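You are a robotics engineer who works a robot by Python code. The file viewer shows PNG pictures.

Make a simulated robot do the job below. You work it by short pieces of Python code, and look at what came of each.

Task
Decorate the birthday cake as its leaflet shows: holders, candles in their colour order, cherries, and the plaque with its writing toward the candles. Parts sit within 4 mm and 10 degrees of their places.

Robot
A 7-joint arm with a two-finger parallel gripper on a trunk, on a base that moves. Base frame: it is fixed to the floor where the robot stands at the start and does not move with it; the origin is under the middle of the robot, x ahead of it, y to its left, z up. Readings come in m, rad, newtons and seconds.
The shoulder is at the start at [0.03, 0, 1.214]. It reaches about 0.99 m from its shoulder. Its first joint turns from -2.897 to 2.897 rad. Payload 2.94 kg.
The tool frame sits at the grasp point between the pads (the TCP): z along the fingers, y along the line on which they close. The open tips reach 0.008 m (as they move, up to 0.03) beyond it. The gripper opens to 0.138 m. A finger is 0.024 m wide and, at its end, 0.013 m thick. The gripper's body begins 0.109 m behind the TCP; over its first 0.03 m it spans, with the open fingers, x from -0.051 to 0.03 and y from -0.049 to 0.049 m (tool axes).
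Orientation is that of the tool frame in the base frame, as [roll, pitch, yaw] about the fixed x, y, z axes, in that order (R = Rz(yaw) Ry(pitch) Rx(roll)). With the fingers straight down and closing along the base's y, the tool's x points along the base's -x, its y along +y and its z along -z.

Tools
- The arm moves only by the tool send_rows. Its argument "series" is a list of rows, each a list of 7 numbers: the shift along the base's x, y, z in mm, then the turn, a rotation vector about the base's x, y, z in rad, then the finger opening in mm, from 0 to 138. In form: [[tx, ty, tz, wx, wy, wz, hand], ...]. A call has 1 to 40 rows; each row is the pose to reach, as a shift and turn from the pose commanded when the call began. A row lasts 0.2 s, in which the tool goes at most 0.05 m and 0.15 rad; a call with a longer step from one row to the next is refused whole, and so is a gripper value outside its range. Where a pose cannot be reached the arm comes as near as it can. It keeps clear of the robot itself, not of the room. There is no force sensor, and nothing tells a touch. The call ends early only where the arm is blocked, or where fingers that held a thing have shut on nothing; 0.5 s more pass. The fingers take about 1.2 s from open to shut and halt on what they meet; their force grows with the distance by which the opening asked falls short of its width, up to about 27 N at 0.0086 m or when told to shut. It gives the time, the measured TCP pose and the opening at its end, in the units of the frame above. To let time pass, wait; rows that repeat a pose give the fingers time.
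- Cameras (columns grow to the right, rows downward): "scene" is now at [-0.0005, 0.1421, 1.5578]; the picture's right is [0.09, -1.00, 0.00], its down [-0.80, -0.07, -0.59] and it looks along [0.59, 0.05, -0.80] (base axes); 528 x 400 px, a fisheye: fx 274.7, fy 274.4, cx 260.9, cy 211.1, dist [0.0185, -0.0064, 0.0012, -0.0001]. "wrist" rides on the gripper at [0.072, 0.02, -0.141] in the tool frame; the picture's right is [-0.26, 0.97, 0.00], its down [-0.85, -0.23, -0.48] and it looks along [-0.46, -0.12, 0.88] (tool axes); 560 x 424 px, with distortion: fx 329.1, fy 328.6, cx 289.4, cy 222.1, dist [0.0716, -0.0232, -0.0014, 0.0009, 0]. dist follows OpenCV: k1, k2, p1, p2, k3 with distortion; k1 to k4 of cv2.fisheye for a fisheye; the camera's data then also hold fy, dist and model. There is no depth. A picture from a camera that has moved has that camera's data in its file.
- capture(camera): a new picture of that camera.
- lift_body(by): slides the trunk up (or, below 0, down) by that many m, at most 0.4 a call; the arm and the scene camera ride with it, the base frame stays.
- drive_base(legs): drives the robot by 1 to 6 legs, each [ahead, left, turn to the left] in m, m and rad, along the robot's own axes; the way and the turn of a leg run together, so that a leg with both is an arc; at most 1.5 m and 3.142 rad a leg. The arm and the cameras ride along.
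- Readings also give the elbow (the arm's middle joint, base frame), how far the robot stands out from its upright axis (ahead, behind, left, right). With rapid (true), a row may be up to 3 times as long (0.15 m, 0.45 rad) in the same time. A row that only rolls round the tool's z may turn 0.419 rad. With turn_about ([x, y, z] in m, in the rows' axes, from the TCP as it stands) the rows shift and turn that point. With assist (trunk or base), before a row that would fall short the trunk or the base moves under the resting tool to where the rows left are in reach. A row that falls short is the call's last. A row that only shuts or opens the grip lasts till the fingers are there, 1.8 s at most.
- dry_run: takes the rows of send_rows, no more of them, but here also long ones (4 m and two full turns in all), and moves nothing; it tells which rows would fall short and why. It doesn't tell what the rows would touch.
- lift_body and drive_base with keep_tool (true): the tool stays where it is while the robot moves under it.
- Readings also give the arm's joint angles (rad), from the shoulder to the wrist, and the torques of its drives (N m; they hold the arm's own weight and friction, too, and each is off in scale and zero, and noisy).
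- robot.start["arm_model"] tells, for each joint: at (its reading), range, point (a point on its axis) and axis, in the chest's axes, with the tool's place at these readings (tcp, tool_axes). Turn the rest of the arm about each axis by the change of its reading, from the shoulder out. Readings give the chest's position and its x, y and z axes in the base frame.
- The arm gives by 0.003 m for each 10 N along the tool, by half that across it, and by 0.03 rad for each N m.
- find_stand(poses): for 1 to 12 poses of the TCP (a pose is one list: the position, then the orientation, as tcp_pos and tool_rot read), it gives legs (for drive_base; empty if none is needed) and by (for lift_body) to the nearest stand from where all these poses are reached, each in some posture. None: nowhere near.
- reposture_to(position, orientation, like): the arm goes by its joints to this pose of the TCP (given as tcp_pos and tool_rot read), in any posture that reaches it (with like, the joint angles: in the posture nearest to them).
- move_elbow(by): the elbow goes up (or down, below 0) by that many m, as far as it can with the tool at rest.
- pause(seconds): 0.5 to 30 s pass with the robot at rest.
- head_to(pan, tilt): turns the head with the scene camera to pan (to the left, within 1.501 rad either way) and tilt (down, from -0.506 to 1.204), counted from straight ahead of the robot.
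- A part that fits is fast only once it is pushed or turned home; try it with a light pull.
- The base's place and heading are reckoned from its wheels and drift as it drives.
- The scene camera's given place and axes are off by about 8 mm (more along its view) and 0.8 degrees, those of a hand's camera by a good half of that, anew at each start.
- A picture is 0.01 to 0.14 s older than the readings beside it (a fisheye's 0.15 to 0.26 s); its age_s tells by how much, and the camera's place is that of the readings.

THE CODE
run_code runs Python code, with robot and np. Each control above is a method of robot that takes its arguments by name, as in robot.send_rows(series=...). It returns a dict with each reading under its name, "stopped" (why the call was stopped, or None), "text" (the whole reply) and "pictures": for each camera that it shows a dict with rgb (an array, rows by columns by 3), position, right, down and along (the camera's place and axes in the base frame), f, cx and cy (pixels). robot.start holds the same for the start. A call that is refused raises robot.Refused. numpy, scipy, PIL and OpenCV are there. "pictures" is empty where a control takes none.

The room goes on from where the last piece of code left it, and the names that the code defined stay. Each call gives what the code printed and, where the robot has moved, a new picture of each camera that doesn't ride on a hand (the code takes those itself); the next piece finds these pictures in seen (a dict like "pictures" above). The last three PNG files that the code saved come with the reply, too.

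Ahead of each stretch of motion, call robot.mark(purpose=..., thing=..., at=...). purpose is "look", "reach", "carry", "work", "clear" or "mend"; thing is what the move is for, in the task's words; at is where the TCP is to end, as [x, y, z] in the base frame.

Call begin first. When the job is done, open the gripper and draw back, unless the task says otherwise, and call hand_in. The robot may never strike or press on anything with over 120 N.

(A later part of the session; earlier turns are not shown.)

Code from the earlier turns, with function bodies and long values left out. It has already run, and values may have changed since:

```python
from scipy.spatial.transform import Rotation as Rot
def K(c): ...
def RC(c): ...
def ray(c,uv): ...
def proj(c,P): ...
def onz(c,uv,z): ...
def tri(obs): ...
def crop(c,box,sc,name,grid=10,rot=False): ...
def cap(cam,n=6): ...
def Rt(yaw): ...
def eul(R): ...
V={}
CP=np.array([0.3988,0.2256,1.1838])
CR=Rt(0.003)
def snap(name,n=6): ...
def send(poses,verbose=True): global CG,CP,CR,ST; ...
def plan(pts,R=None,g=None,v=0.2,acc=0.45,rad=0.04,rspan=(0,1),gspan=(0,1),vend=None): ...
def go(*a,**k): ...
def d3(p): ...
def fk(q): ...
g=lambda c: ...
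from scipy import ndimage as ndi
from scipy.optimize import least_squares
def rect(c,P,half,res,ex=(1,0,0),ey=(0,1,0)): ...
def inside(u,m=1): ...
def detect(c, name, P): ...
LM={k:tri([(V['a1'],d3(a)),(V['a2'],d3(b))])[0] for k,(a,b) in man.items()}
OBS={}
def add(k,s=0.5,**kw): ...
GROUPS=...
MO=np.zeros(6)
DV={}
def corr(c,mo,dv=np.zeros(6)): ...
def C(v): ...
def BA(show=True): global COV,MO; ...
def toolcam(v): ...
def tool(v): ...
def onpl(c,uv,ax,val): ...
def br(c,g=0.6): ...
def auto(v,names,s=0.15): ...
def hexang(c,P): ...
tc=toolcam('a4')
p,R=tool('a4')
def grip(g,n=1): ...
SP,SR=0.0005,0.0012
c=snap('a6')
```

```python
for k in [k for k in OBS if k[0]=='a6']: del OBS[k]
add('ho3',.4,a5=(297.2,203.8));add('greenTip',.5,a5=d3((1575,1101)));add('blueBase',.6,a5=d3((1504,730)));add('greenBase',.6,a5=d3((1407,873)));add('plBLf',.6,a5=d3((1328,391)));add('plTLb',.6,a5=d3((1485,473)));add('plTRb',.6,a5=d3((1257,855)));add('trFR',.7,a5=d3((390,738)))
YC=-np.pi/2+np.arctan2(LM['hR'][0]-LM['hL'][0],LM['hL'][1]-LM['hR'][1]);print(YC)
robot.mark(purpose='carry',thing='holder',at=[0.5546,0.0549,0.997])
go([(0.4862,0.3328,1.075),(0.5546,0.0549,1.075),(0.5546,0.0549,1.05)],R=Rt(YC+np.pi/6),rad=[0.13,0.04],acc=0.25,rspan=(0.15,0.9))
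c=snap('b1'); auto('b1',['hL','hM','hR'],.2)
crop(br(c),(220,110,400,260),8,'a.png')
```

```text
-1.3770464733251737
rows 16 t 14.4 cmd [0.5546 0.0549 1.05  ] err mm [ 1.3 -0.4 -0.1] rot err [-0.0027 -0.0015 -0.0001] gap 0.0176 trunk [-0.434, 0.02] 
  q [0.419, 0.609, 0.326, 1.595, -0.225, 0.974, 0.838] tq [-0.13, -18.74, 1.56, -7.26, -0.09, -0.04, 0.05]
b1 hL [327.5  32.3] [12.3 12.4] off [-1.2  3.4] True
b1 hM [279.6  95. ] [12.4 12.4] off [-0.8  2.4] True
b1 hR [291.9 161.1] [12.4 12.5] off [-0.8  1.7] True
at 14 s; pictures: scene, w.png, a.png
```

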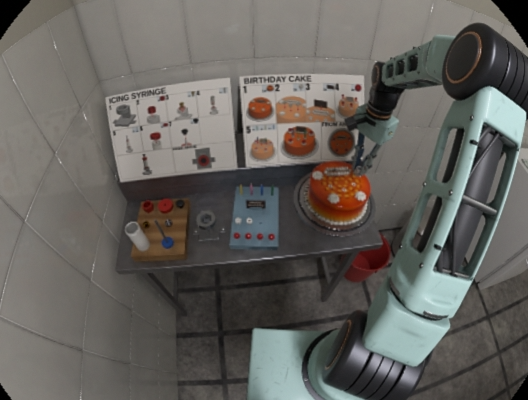

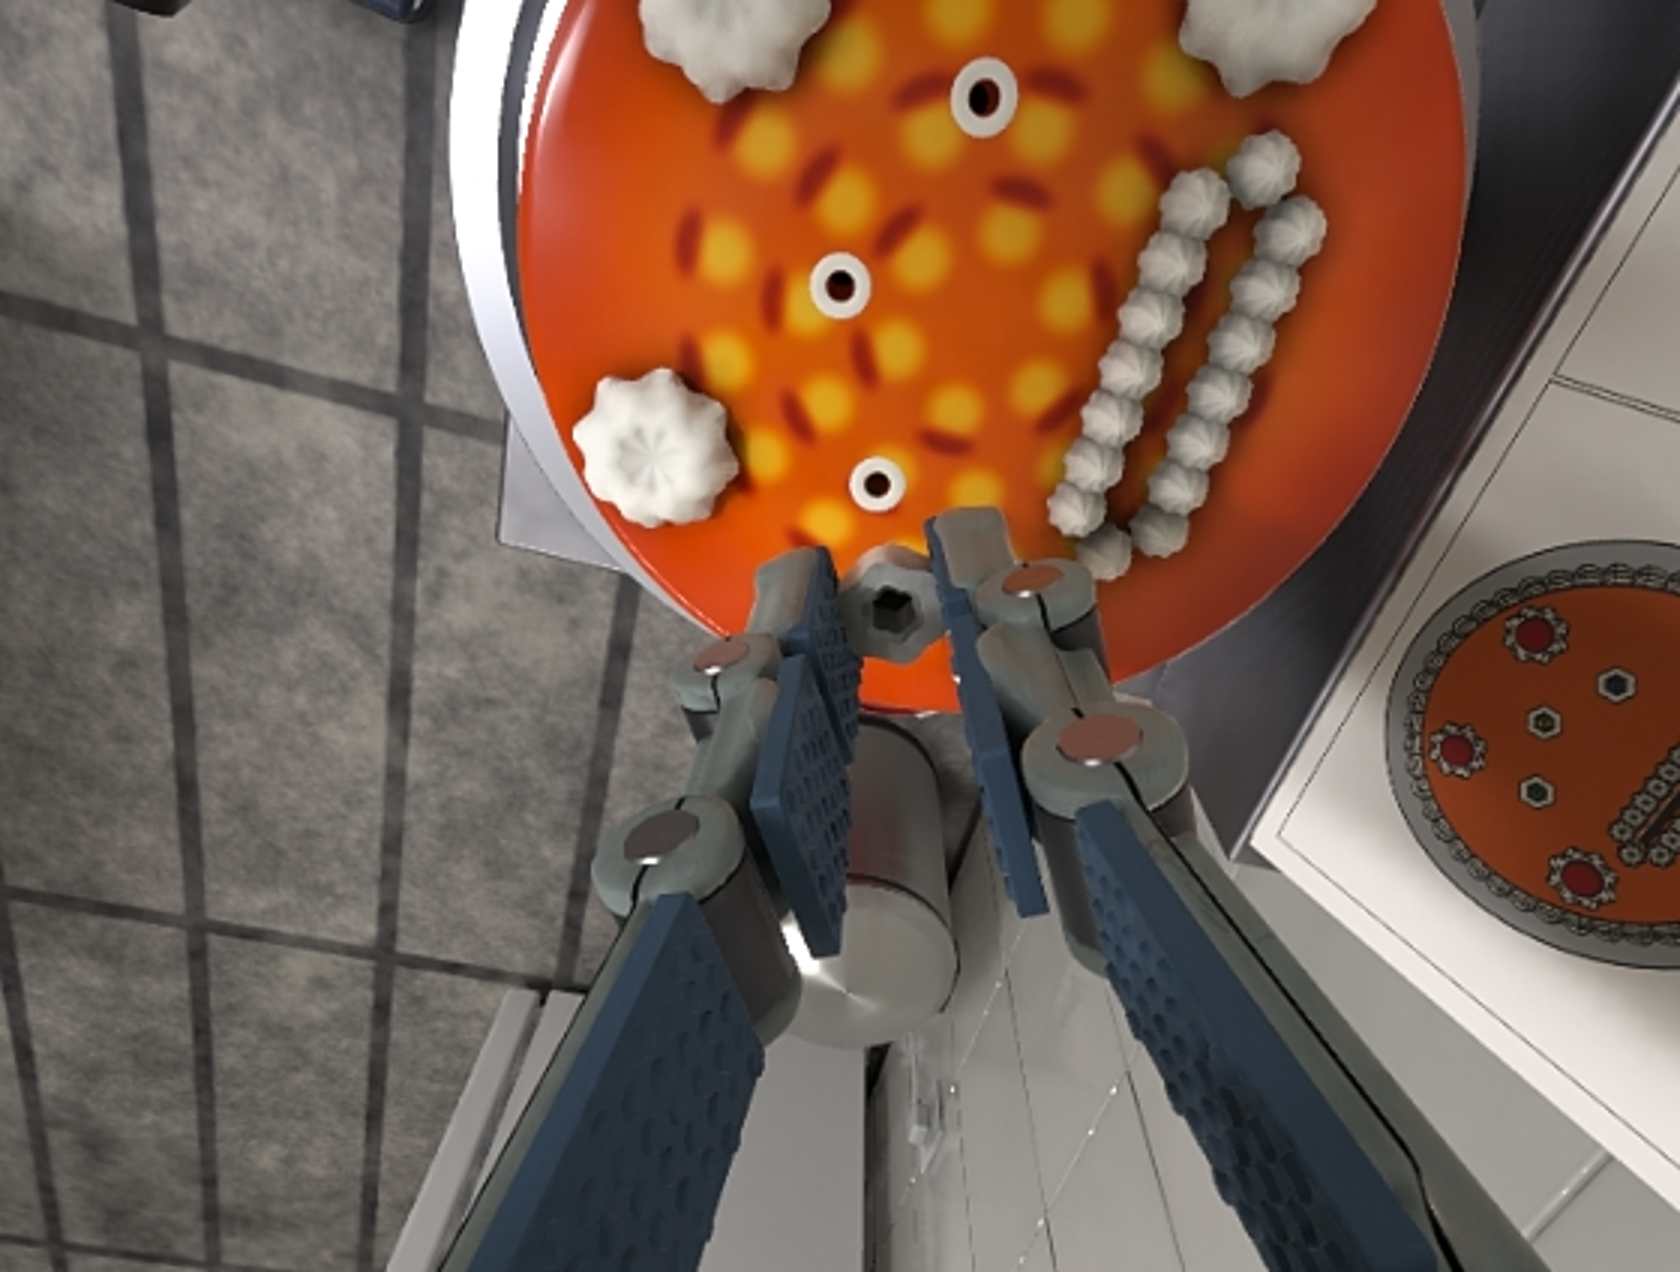

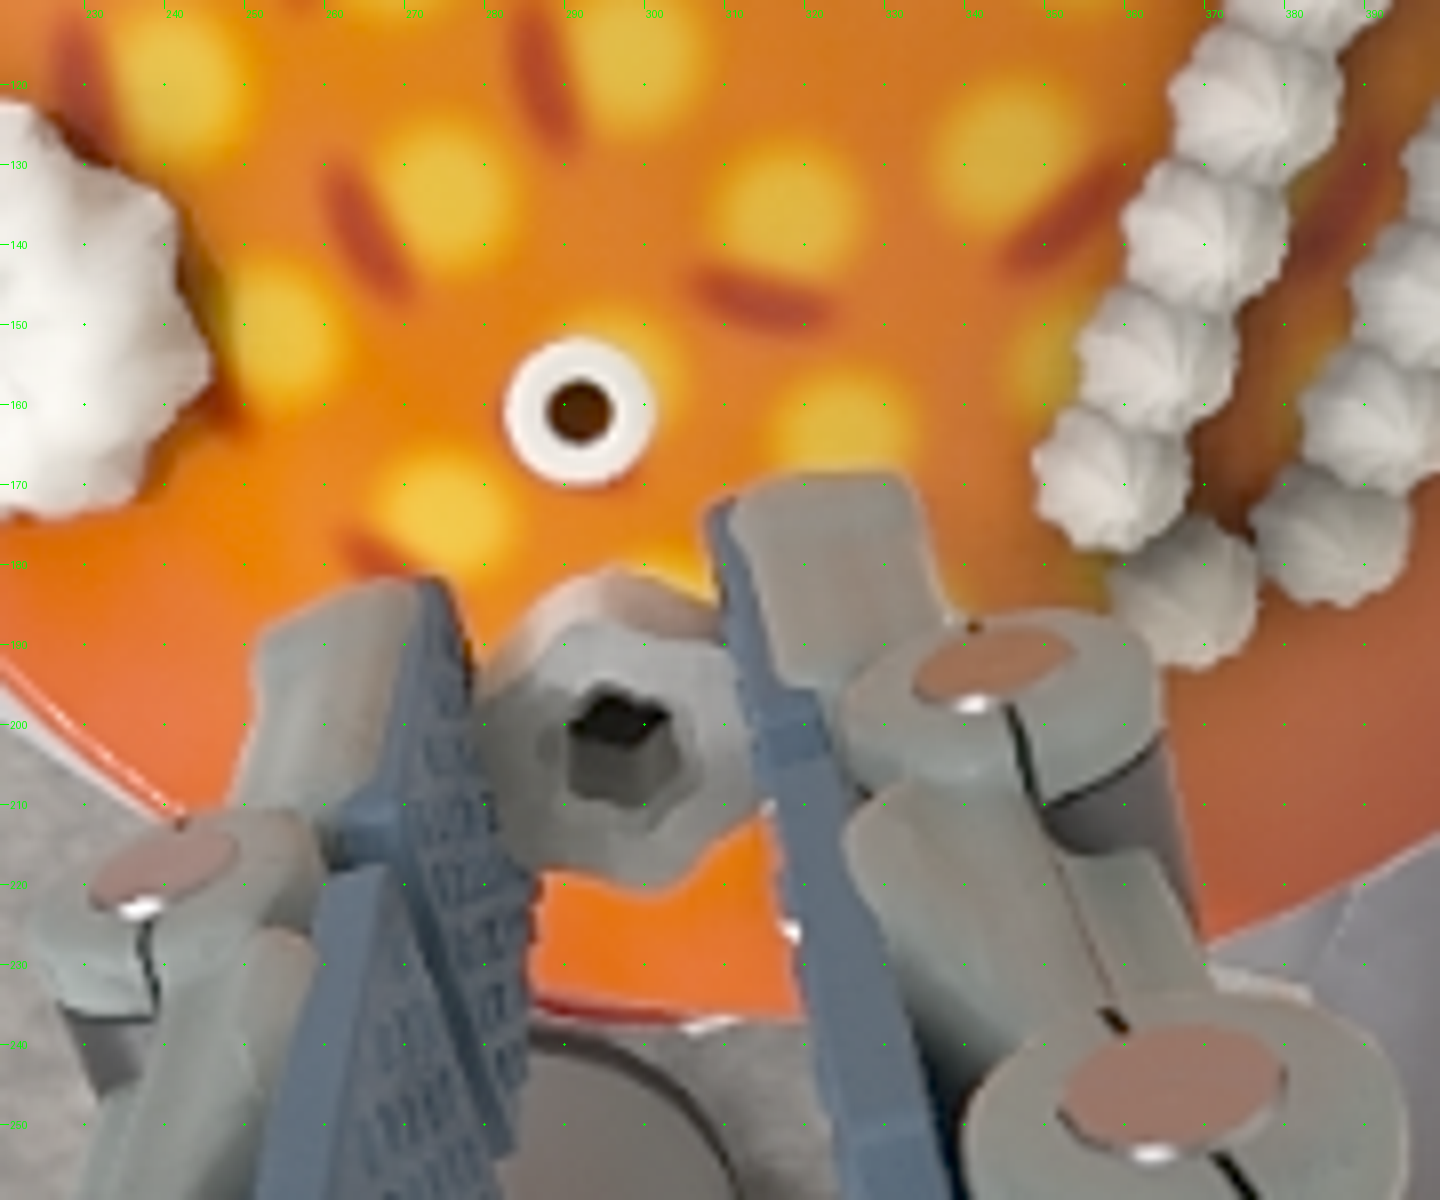

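```python
BA(False)
def ydot(c,P):
    P=np.array(P,float)
    if (P-c['position'])@c['along']<0.05 or not inside(proj(c,P),6): return None
    res=.0002;im,X,u=rect(c,P,.010,res);n=im.shape[0]//2
    s=ndi.gaussian_filter((im[...,1]-im[...,2]*0.0)/(im[...,0]+1),2);sat=im[...,2]/(im[...,0]+1)
    rr=np.hypot(*np.mgrid[-n:n+1,-n:n+1])*res
    if not inside(u[rr<.008]) or (sat[rr<.008]>.45).any(): return None
    hi=np.median(s[rr<.003]);lo=np.median(s[(rr>.008)&(rr<.01)])
    if hi-lo<.1: return None
    l,_=ndi.label(s>lo+.55*(hi-lo))
    if l[n,n]==0: return None
    m=l==l[n,n];ev=np.sqrt(np.linalg.eigvalsh(np.cov(np.argwhere(m).T)))*4*res*1000
    if ev[1]/ev[0]>1.15 or not 9<ev[0]<13.5: return None
    return proj(c,X[m].mean(0)),ev
YD=[]
for i,p in enumerate([(848,52),(765,143),(932,135),(1043,130),(1172,80),(845,200),(1125,192),(725,250),(920,258),(1008,232),(1068,298),(725,360),(897,350),(824,402),(953,410),(1038,388),(763,457),(826,522),(975,493),(955,12),(1078,18)]):
    LM['y%d'%i]=onz(C('b1'),d3(p),LM['hR'][2]);YD.append('y%d'%i)
GROUPS.append((YD,.0001));GROUPS.append((['hM','y8'],.0005))
def autoy(v,s=.3):
    n=0
    for k in YD:
        o=ydot(C(v),LM[k])
        if o is not None: OBS[v,k]=(o[0],s);n+=1
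    print(v,'dots',n)
for v in ['a1','a2','b1']: autoy(v)
add('rFR',.7,b1=d3((648,450)))
BA()
p,R=tool('a5');HT=R.T@(LM['ho3']-p);HA=R.T@[0,0,-1];print('holder in tool',HT,HA)
p,R=tool('b1');print(p,'holder top',p+R@HT,'spike',p+R@(HT+HA*.028),'hole',LM['hR'])
S=cap('scene',10);crop(br(S),(325,135,385,195),16,'a.png')
```

```text
mount [-2.11  2.74  1.37 -2.86 -2.98  0.92] sd [0.9  1.69 2.78 1.65 2.   2.  ]
a1 dots 2
a2 dots 1
b1 dots 0
mount [-2.12  2.72  1.39 -2.86 -2.97  0.92] sd [0.9  1.69 2.78 1.65 2.   2.  ]
a1 dv [-0.05 -0.09  0.18 -0.37 -0.44  0.58] rms 0.45 []
a2 dv [ 0.06 -0.04 -0.13  1.02 -0.06 -1.25] rms 0.5 []
a3 dv [-0.33  0.08 -0.02 -0.22  0.26 -0.45] rms 0.29 []
a4 dv [ 0.55 -0.09 -0.56  0.14 -0.42  0.21] rms 0.53 []
a5 dv [-0.17 -0.05  0.28 -0.55  0.58  0.65] rms 0.47 []
b1 dv [-0.02  0.2   0.19  0.19 -0.01  0.03] rms 0.14 []
blueBase [0.6066 0.3381 0.8364] [0.8 0.8 3.2]
blueTip [0.606  0.3384 0.8902] [0.8 0.8 3.2]
ch1 [0.4291 0.4032 0.8441] [0.8 0.8 3.2]
ch2 [0.4305 0.3671 0.8441] [0.8 0.8 3.2]
ch3 [0.4319 0.3311 0.844 ] [0.8 0.7 3.2]
ch4 [0.4335 0.2955 0.8439] [0.7 0.7 3.2]
greenBase [0.6081 0.3023 0.8364] [0.8 0.8 3.2]
greenTip [0.6076 0.3026 0.8901] [0.8 0.8 3.2]
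hL [0.5398 0.1291 0.9767] [0.8 0.7 3.2]
hM [0.5294 0.0884 0.9767] [0.8 0.7 3.2]
hR [0.5542 0.0546 0.9768] [0.8 0.7 3.2]
ho1 [0.4842 0.4053 0.8488] [0.8 0.8 3.2]
ho2 [0.4856 0.3695 0.8488] [0.8 0.8 3.2]
ho3 [0.4869 0.3337 0.8488] [0.7 0.7 3.2]
pinkBase [0.6052 0.3742 0.8365] [0.8 0.8 3.2]
pinkTip [0.605  0.3743 0.8903] [0.8 0.8 3.2]
plBLf [0.5429 0.3854 0.8366] [0.9 0.8 3.4]
plTLb [0.5469 0.3858 0.8754] [0.8 0.8 3.2]
plTRb [0.5496 0.3224 0.8753] [0.8 0.8 3.2]
rBL [0.5763 0.1669 0.984 ] [1.4 1.3 3.4]
rBR [0.6018 0.0348 0.984 ] [1.7 1.7 3.4]
rFL [0.4899 0.1246 0.984 ] [1.2 1.3 3.4]
rFR [0.5063 0.0422 0.984 ] [0.9 1.  3.4]
trFL [0.4001 0.4228 0.8365] [1.  0.9 3.2]
trFR [0.4052 0.2749 0.8365] [0.8 0.9 3.2]
y15 [0.5756 0.0884 0.9767] [1.1 0.9 3.3]
y18 [0.5752 0.0624 0.9767] [1.  1.2 3.3]
y8 [0.5422 0.0999 0.9767] [1.  0.8 3.3]
yelBase [0.6037 0.4101 0.8364] [1.  0.9 3.2]
yelTip [0.6033 0.4101 0.8902] [0.9 0.8 3.2]
holder in tool [0.0006 0.0016 0.0078] [ 0.0048 -0.0011  1.    ]
[0.556  0.0535 1.0499] holder top [0.5568 0.0549 1.0421] spike [0.5566 0.055  1.0141] hole [0.5542 0.0546 0.9768]
at 14 s; pictures: a.png
```

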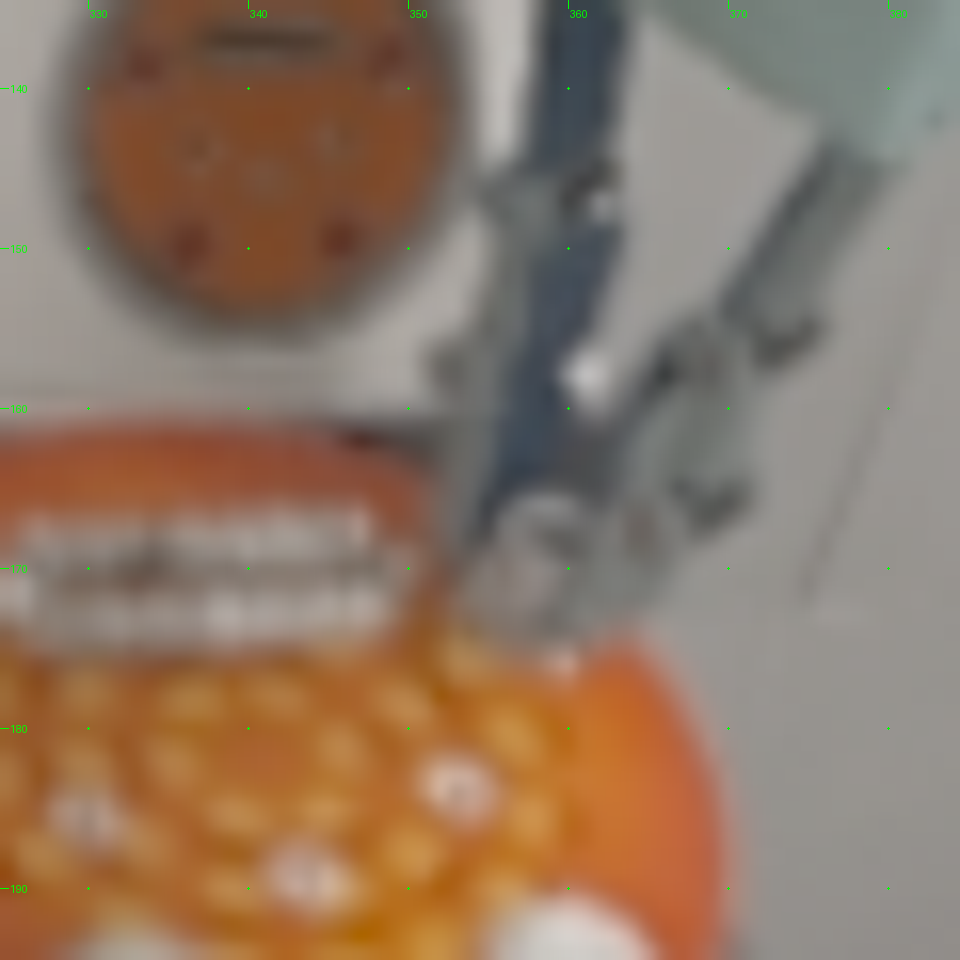

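```python
def ydot(c,P,dbg=False):
    P=np.array(P,float)
    if (P-c['position'])@c['along']<0.05 or not inside(proj(c,P),6): return None
    res=.0002;im,X,u=rect(c,P,.011,res);n=im.shape[0]//2
    s=ndi.gaussian_filter(im[...,1]/(im[...,0]+1),2);sat=im[...,2]/(im[...,0]+1)
    rr=np.hypot(*np.mgrid[-n:n+1,-n:n+1])*res
    if not inside(u[rr<.008]) or (sat[rr<.008]>.6).any(): return None
    hi=np.median(s[rr<.003]);lo=np.median(s[(rr>.009)&(rr<.011)])
    if hi-lo<.1: return None
    l,_=ndi.label(s>lo+.6*(hi-lo))
    if l[n,n]==0: return None
    m=l==l[n,n];ev=np.sqrt(np.linalg.eigvalsh(np.cov(np.argwhere(m).T)))*4*res*1000
    if dbg: print(hi,lo,ev)
    if ev[1]/ev[0]>1.12 or not 8.5<ev[0]<13.5: return None
    return proj(c,X[m].mean(0)),ev
for i,p in enumerate([(848,52),(765,143),(932,135),(1043,130),(1172,80),(845,200),(1125,192),(725,250),(920,258),(1008,232),(1068,298),(725,360),(897,350),(824,402),(953,410),(1038,388),(763,457),(826,522),(975,493),(955,12),(1078,18)]):
    LM['y%d'%i]=onz(C('b1'),d3(p),LM['hR'][2])
for v in ['a1','a2','b1']: autoy(v)
go([(0.5527,0.0546,1.019)],acc=0.12)
c=snap('b2'); auto('b2',['hL','hM'],.2);autoy('b2')
BA(False)
def rep(v,hole):
    p,R=tool(v);print('dv',np.round(DV.get(v,0)*1000,1),'tool',p,'top-hole mm',np.round((p+R@HT-LM[hole])*1000,1),'spike-hole',np.round((p+R@(HT+HA*.028)-LM[hole])*1000,1))
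p,R=tool('a5');HT=R.T@(LM['ho3']-p);HA=R.T@[0,0,-1]
rep('b2','hR')
crop(br(c),(220,110,400,260),8,'a.png')
```

```text
a1 dots 0
a2 dots 0
b1 dots 0
rows 6 t 15.9 cmd [0.5527 0.0546 1.019 ] err mm [0.3 0.6 0.3] rot err [-0.0027 -0.0015 -0.0001] gap 0.0176 trunk [-0.434, 0.02] 
  q [0.407, 0.644, 0.309, 1.634, -0.237, 0.901, 0.852] tq [0.91, -18.78, 1.7, -6.37, -0.02, -0.07, -0.05]
b2 hL [337.3  39.9] [12.4 12.4] off [-0.2  0.3] True
b2 hM [281.7 110.6] [12.4 12.6] off [-0.2  0.4] True
b2 dots 0
mount [-2.06  2.67  1.37 -2.97 -3.07  1.03] sd [0.88 1.68 2.77 1.63 1.89 1.7 ]
dv [ 0.   0.1 -0.1  0.1 -0.  -0.1] tool [0.5526 0.0558 1.0198] top-hole mm [-0.9  2.7 35.1] spike-hole [-1.   2.7  7.1]
at 16 s; pictures: scene, w.png, a.png
```

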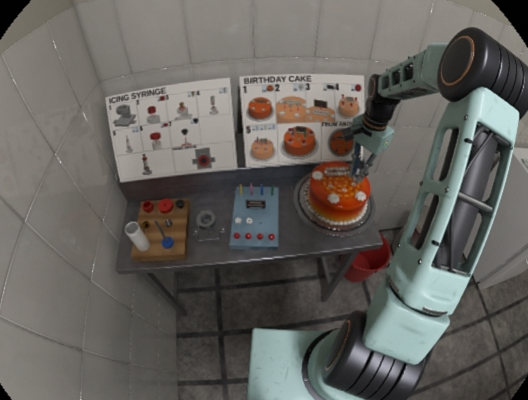

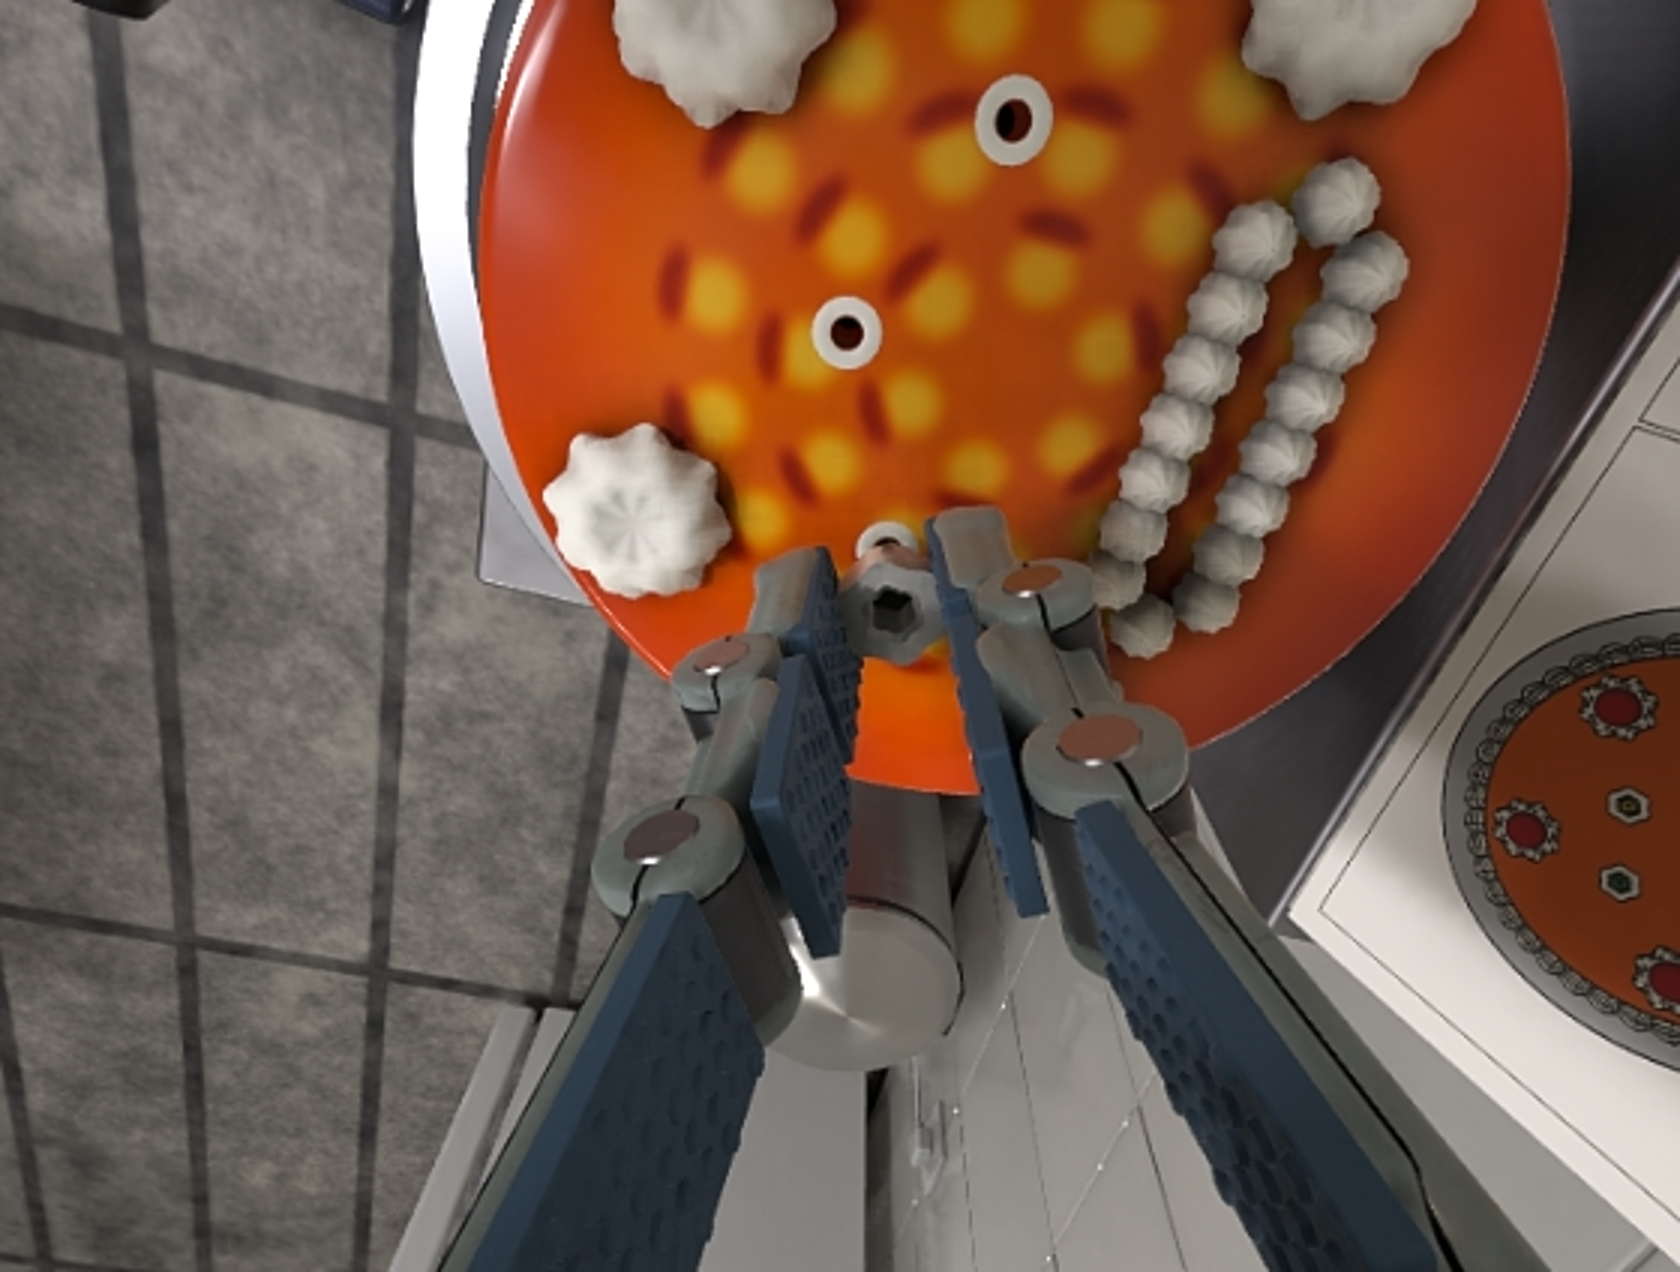

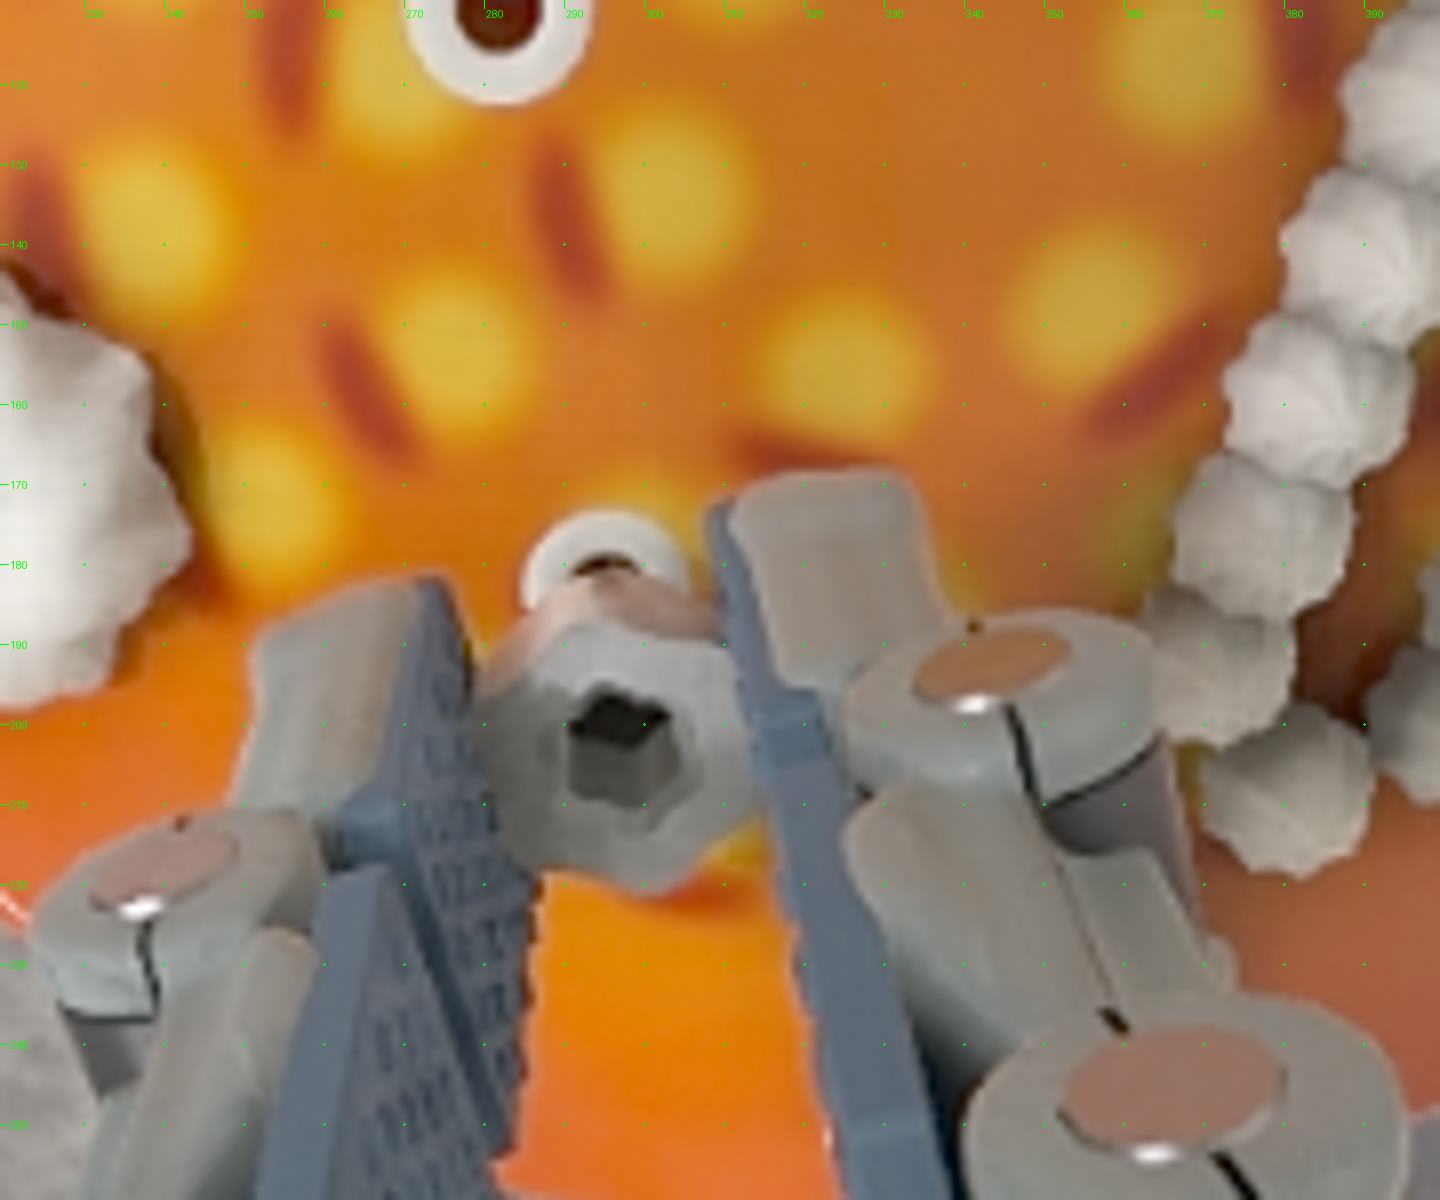

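```python
for k in YD[5:14]: print(k,LM[k],ydot(C('b1'),LM[k],True))
im,X,u=rect(C('b1'),LM['y9'],.011,.0002);print(im[55,::8])
```

```text
0.6983172 0.38686824 [ 8.7158 10.2443]
y5 [0.5238 0.1029 0.9768] None
y6 [0.5719 0.1273 0.9768] None
0.7429119 0.39789116 [ 8.8655 10.6013]
y7 [0.5061 0.0844 0.9768] None
0.70807725 0.3998093 [ 8.7532 10.2395]
y8 [0.5422 0.0999 0.9767] None
0.6872054 0.39393494 [ 8.7089 10.1989]
y9 [0.5551 0.1117 0.9768] None
0.69860893 0.39308536 [ 8.7777 10.1044]
y10 [0.5721 0.1064 0.9768] None
0.7382671 0.41420248 [ 8.649  10.2586]
y11 [0.5138 0.0648 0.9768] None
0.72643685 0.40260988 [ 8.6877 10.269 ]
y12 [0.5454 0.0824 0.9768] None
0.72188973 0.39409584 [ 8.801 10.326]
y13 [0.5361 0.066  0.9768] None
[[173.8685  68.0011  17.8856]
 [172.7974  67.8575  17.0074]
 [173.5367  69.6085  16.294 ]
 [179.1362  83.5026  16.5011]
 [184.8893 106.4284  17.7436]
 [186.2816 124.4824  24.5793]
 [185.3552 129.2343  26.8979]
 [184.0391 129.149   27.0401]
 [182.9062 127.7798  25.9326]
 [184.2305 125.4054  24.3469]
 [182.072  109.4827  15.2098]
 [175.1168  85.3898  10.2157]
 [167.1376  68.7058  10.9698]
 [164.9394  63.9764  10.1623]]
at 16 s; pictures: none, as the robot has not moved
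```

```python
def ydot(c,P,dbg=False):
    P=np.array(P,float)
    if (P-c['position'])@c['along']<0.05 or not inside(proj(c,P),6): return None
    res=.0002;im,X,u=rect(c,P,.011,res);n=im.shape[0]//2
    s=ndi.gaussian_filter(im[...,1]/(im[...,0]+1),2);sat=im[...,2]/(im[...,0]+1)
    rr=np.hypot(*np.mgrid[-n:n+1,-n:n+1])*res
    if not inside(u[rr<.008]) or (sat[rr<.008]>.6).any(): return None
    hi=np.median(s[rr<.003]);lo=np.median(s[(rr>.009)&(rr<.011)])
    if hi-lo<.1: return None
    l,_=ndi.label(s>lo+.6*(hi-lo))
    if l[n,n]==0: return None
    m=l==l[n,n];ev=np.sqrt(np.linalg.eigvalsh(np.cov(np.argwhere(m).T)))*4*res*1000
    if not(8<ev[0]<9.5 and 9.4<ev[1]<11.2): return None
    return proj(c,X[m].mean(0)),ev
for v in ['a1','a2','b1','b2']: autoy(v)
add('hR',.4,b2=(295.3,183.3));add('rFR',.6,b2=d3((630,518)))
BA()
p,R=tool('a5');HT=R.T@(LM['ho3']-p);HA=R.T@[0,0,-1];print(HT,HA)
rep('b1','hR');rep('b2','hR')
```

```text
a1 dots 13
a2 dots 14
b1 dots 11
b2 dots 10
mount [-2.04  2.74  1.39 -2.76 -3.22  1.04] sd [0.85 1.66 2.76 1.56 1.83 1.69]
a1 dv [-0.04 -0.1   0.25 -0.39 -0.45  0.59] rms 0.39 []
a2 dv [ 0.09 -0.06 -0.12  0.97 -0.05 -1.19] rms 0.41 []
a3 dv [-0.32  0.07 -0.03 -0.25  0.27 -0.43] rms 0.29 []
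a4 dv [ 0.54 -0.11 -0.57  0.12 -0.42  0.22] rms 0.53 []
a5 dv [-0.18 -0.07  0.25 -0.57  0.58  0.66] rms 0.47 []
b1 dv [-0.05  0.17  0.41  0.11  0.01  0.13] rms 0.17 []
b2 dv [ 0.01  0.11 -0.22  0.19 -0.01 -0.22] rms 0.14 []
blueBase [0.6066 0.338  0.8364] [0.8 0.8 3.2]
blueTip [0.6061 0.3384 0.8901] [0.8 0.8 3.2]
ch1 [0.4291 0.4032 0.844 ] [0.8 0.8 3.2]
ch2 [0.4305 0.3671 0.8441] [0.8 0.7 3.2]
ch3 [0.432  0.3311 0.844 ] [0.7 0.7 3.2]
ch4 [0.4335 0.2955 0.8439] [0.7 0.7 3.2]
greenBase [0.6082 0.3022 0.8364] [0.8 0.8 3.2]
greenTip [0.6076 0.3026 0.8901] [0.8 0.8 3.2]
hL [0.5398 0.1291 0.9767] [0.8 0.6 3.2]
hM [0.5294 0.0883 0.9767] [0.8 0.7 3.2]
hR [0.5543 0.0545 0.9768] [0.8 0.7 3.2]
ho1 [0.4842 0.4053 0.8488] [0.8 0.8 3.2]
ho2 [0.4856 0.3695 0.8488] [0.7 0.7 3.2]
ho3 [0.4869 0.3337 0.8487] [0.7 0.7 3.2]
pinkBase [0.6052 0.3742 0.8364] [0.8 0.8 3.2]
pinkTip [0.6051 0.3743 0.8902] [0.8 0.8 3.2]
plBLf [0.5429 0.3854 0.8365] [0.8 0.8 3.3]
plTLb [0.547  0.3857 0.8753] [0.8 0.8 3.2]
plTRb [0.5496 0.3223 0.8753] [0.8 0.8 3.2]
rBL [0.5765 0.1668 0.9838] [1.4 1.2 3.4]
rBR [0.6019 0.0346 0.9838] [1.6 1.7 3.4]
rFL [0.49   0.1245 0.9838] [1.2 1.3 3.4]
rFR [0.5065 0.0418 0.9838] [0.8 0.9 3.4]
trFL [0.4001 0.4228 0.8364] [1.  0.9 3.2]
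trFR [0.4052 0.2749 0.8364] [0.8 0.9 3.2]
y1 [0.5064 0.1048 0.9767] [0.8 0.7 3.2]
y10 [0.5722 0.1056 0.9767] [0.8 0.7 3.2]
y11 [0.5141 0.0647 0.9767] [0.8 0.7 3.2]
y12 [0.5455 0.0825 0.9767] [0.8 0.7 3.2]
y13 [0.5368 0.0662 0.9767] [0.8 0.7 3.2]
y14 [0.5622 0.0768 0.9767] [0.8 0.7 3.2]
y15 [0.5755 0.0884 0.9767] [0.8 0.7 3.2]
y17 [0.5482 0.0414 0.9767] [0.9 0.8 3.2]
y18 [0.5753 0.0623 0.9767] [0.9 0.7 3.2]
y20 [0.5488 0.1468 0.9767] [0.8 0.7 3.2]
y5 [0.5243 0.1025 0.9767] [0.8 0.7 3.2]
y6 [0.5721 0.1272 0.9767] [0.8 0.8 3.2]
y7 [0.5063 0.0837 0.9767] [0.8 0.7 3.2]
y8 [0.5422 0.0998 0.9767] [0.8 0.7 3.2]
y9 [0.5555 0.1114 0.9767] [0.8 0.7 3.2]
yelBase [0.6038 0.41   0.8364] [0.9 0.9 3.2]
yelTip [0.6034 0.4101 0.8901] [0.8 0.8 3.2]
[0.0006 0.0016 0.0079] [ 0.0048 -0.0011  1.    ]
dv [-0.   0.2  0.4  0.1  0.   0.1] tool [0.5559 0.0534 1.0502] top-hole mm [ 2.5  0.4 65.5] spike-hole [ 2.4  0.4 37.5]
dv [ 0.   0.1 -0.2  0.2 -0.  -0.2] tool [0.5526 0.0558 1.0196] top-hole mm [-0.9  2.8 35. ] spike-hole [-1.   2.8  7. ]
at 16 s; pictures: none, as the robot has not moved
```

```python
def pnp(v):
    ks=[k for vv,k in OBS if vv==v]
    def res(d):
        e=(proj(corr(V[v],MO,d),[LM[k] for k in ks])-np.array([OBS[v,k][0] for k in ks]))/np.array([OBS[v,k][1] for k in ks])[:,None]
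        return np.r_[d[:3]/SP,d[3:]/SR,e.ravel()]
    o=least_squares(res,np.zeros(6),x_scale=.001,loss='soft_l1',f_scale=2.);DV[v]=o.x
    print(v,'n',len(ks),'rms',np.round(np.sqrt(np.mean(o.fun[6:]**2)),2),'dv',np.round(o.x*1000,1),'tool-cmd mm',np.round((tool(v)[0]-V[v]['cp'])*1000,1),'rot',Rot.from_matrix(tool(v)[1]@V[v]['cr'].T).as_rotvec())
go([CP+[0.001,-0.0025,-0.004]],acc=0.08)
c=snap('b3'); auto('b3',['hL','hM'],.2);autoy('b3');pnp('b3');rep('b3','hR')
```

```text
rows 3 t 16.9 cmd [0.5537 0.0521 1.015 ] err mm [-0.6  0.1  0.6] rot err [-0.0011 -0.0002 -0.0001] gap 0.0176 trunk [-0.434, 0.02] 
  q [0.408, 0.656, 0.305, 1.625, -0.239, 0.897, 0.845] tq [0.53, -18.89, 1.77, -6.51, -0.09, -0.04, 0.04]
b3 hL [340.1  28.8] [12.4 12.5] off [ 0.5 -0.1] True
b3 hM [282.2 103.2] [12.5 12.5] off [ 0.3 -0. ] True
b3 dots 11
b3 n 13 rms 0.11 dv [-0.1 -0.1 -0.2 -0.1  0.2  0.2] tool-cmd mm [ 0.4 -0.4  0.3] rot [-0.0029 -0.0004  0.0006]
dv [-0.1 -0.1 -0.2 -0.1  0.2  0.2] tool [0.5541 0.0517 1.0153] top-hole mm [ 0.6 -1.4 30.6] spike-hole [ 0.5 -1.4  2.6]
at 17 s; pictures: scene, w.png
```

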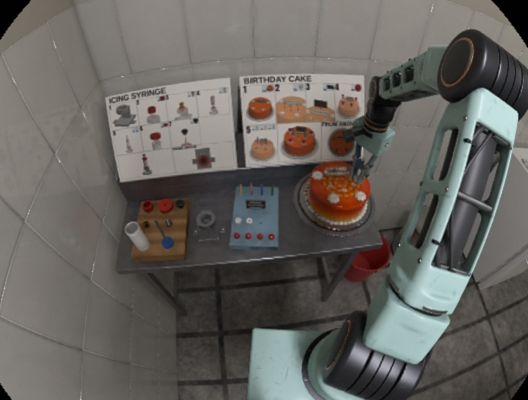

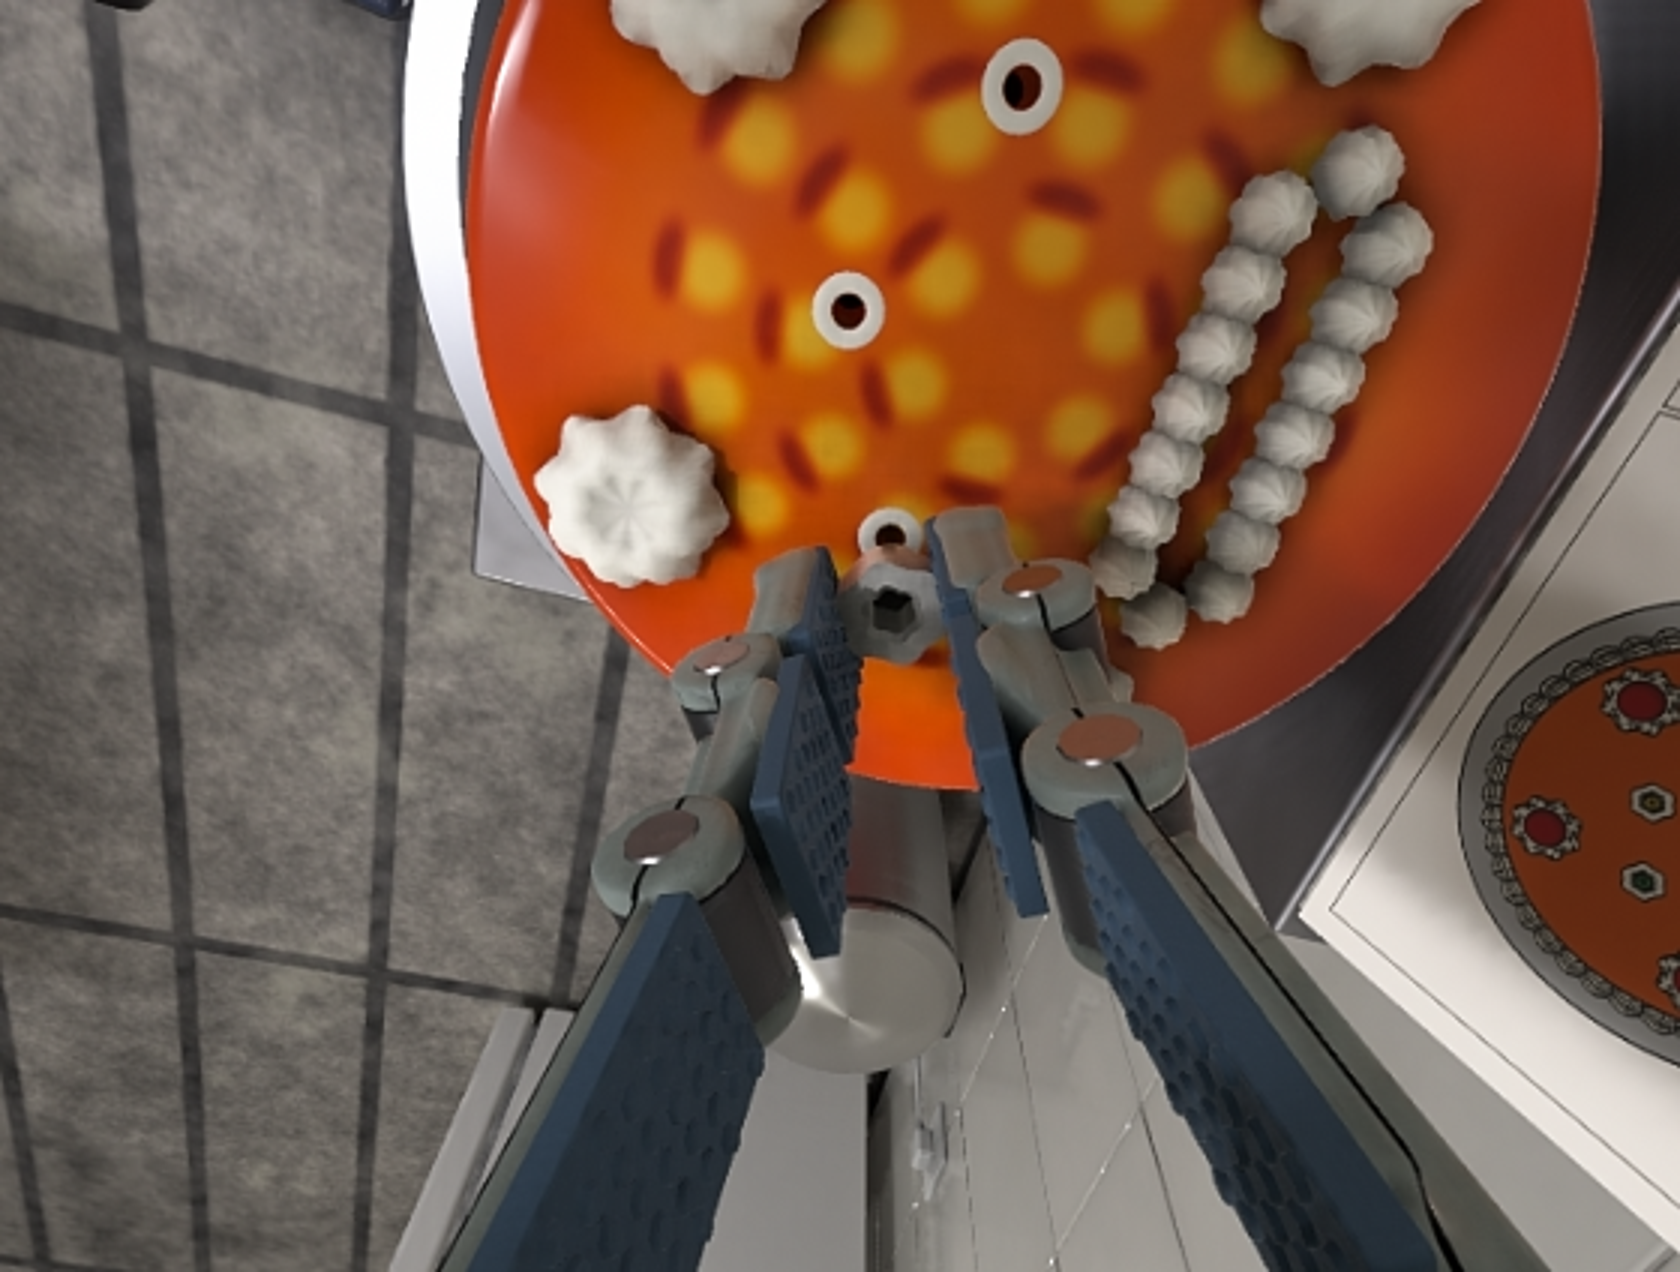

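```python
go([(0.5535,0.0530,1.0135),(0.5535,0.0530,1.009)],acc=0.06)
c=snap('b4'); auto('b4',['hL','hM'],.2);autoy('b4');pnp('b4');rep('b4','hR')
crop(br(c),(250,150,350,240),10,'a.png')
```

```text
rows 4 t 17.8 cmd [0.5535 0.053  1.009 ] err mm [-1.5  0.1  1.5] rot err [-0.0027 -0.0015 -0.0001] gap 0.0176 trunk [-0.434, 0.02] 
  q [0.405, 0.661, 0.302, 1.635, -0.243, 0.881, 0.85] tq [0.76, -19.48, 1.57, -6.34, -0.13, -0.04, 0.0]
b4 hL [341.7  32.9] [12.3 12.3] off [1.9 0. ] True
b4 hM [282.3 108.6] [12.4 12.4] off [ 2.  -0.2] True
b4 dots 10
b4 n 12 rms 0.21 dv [-0.8 -0.3  0.6 -0.4  0.5 -0.8] tool-cmd mm [-0.2  0.2  0.7] rot [-0.0039  0.0008  0.0018]
dv [-0.8 -0.3  0.6 -0.4  0.5 -0.8] tool [0.5533 0.0532 1.0097] top-hole mm [-0.1  0.1 25. ] spike-hole [-0.2  0.1 -3. ]
at 18 s; pictures: scene, w.png, a.png
```

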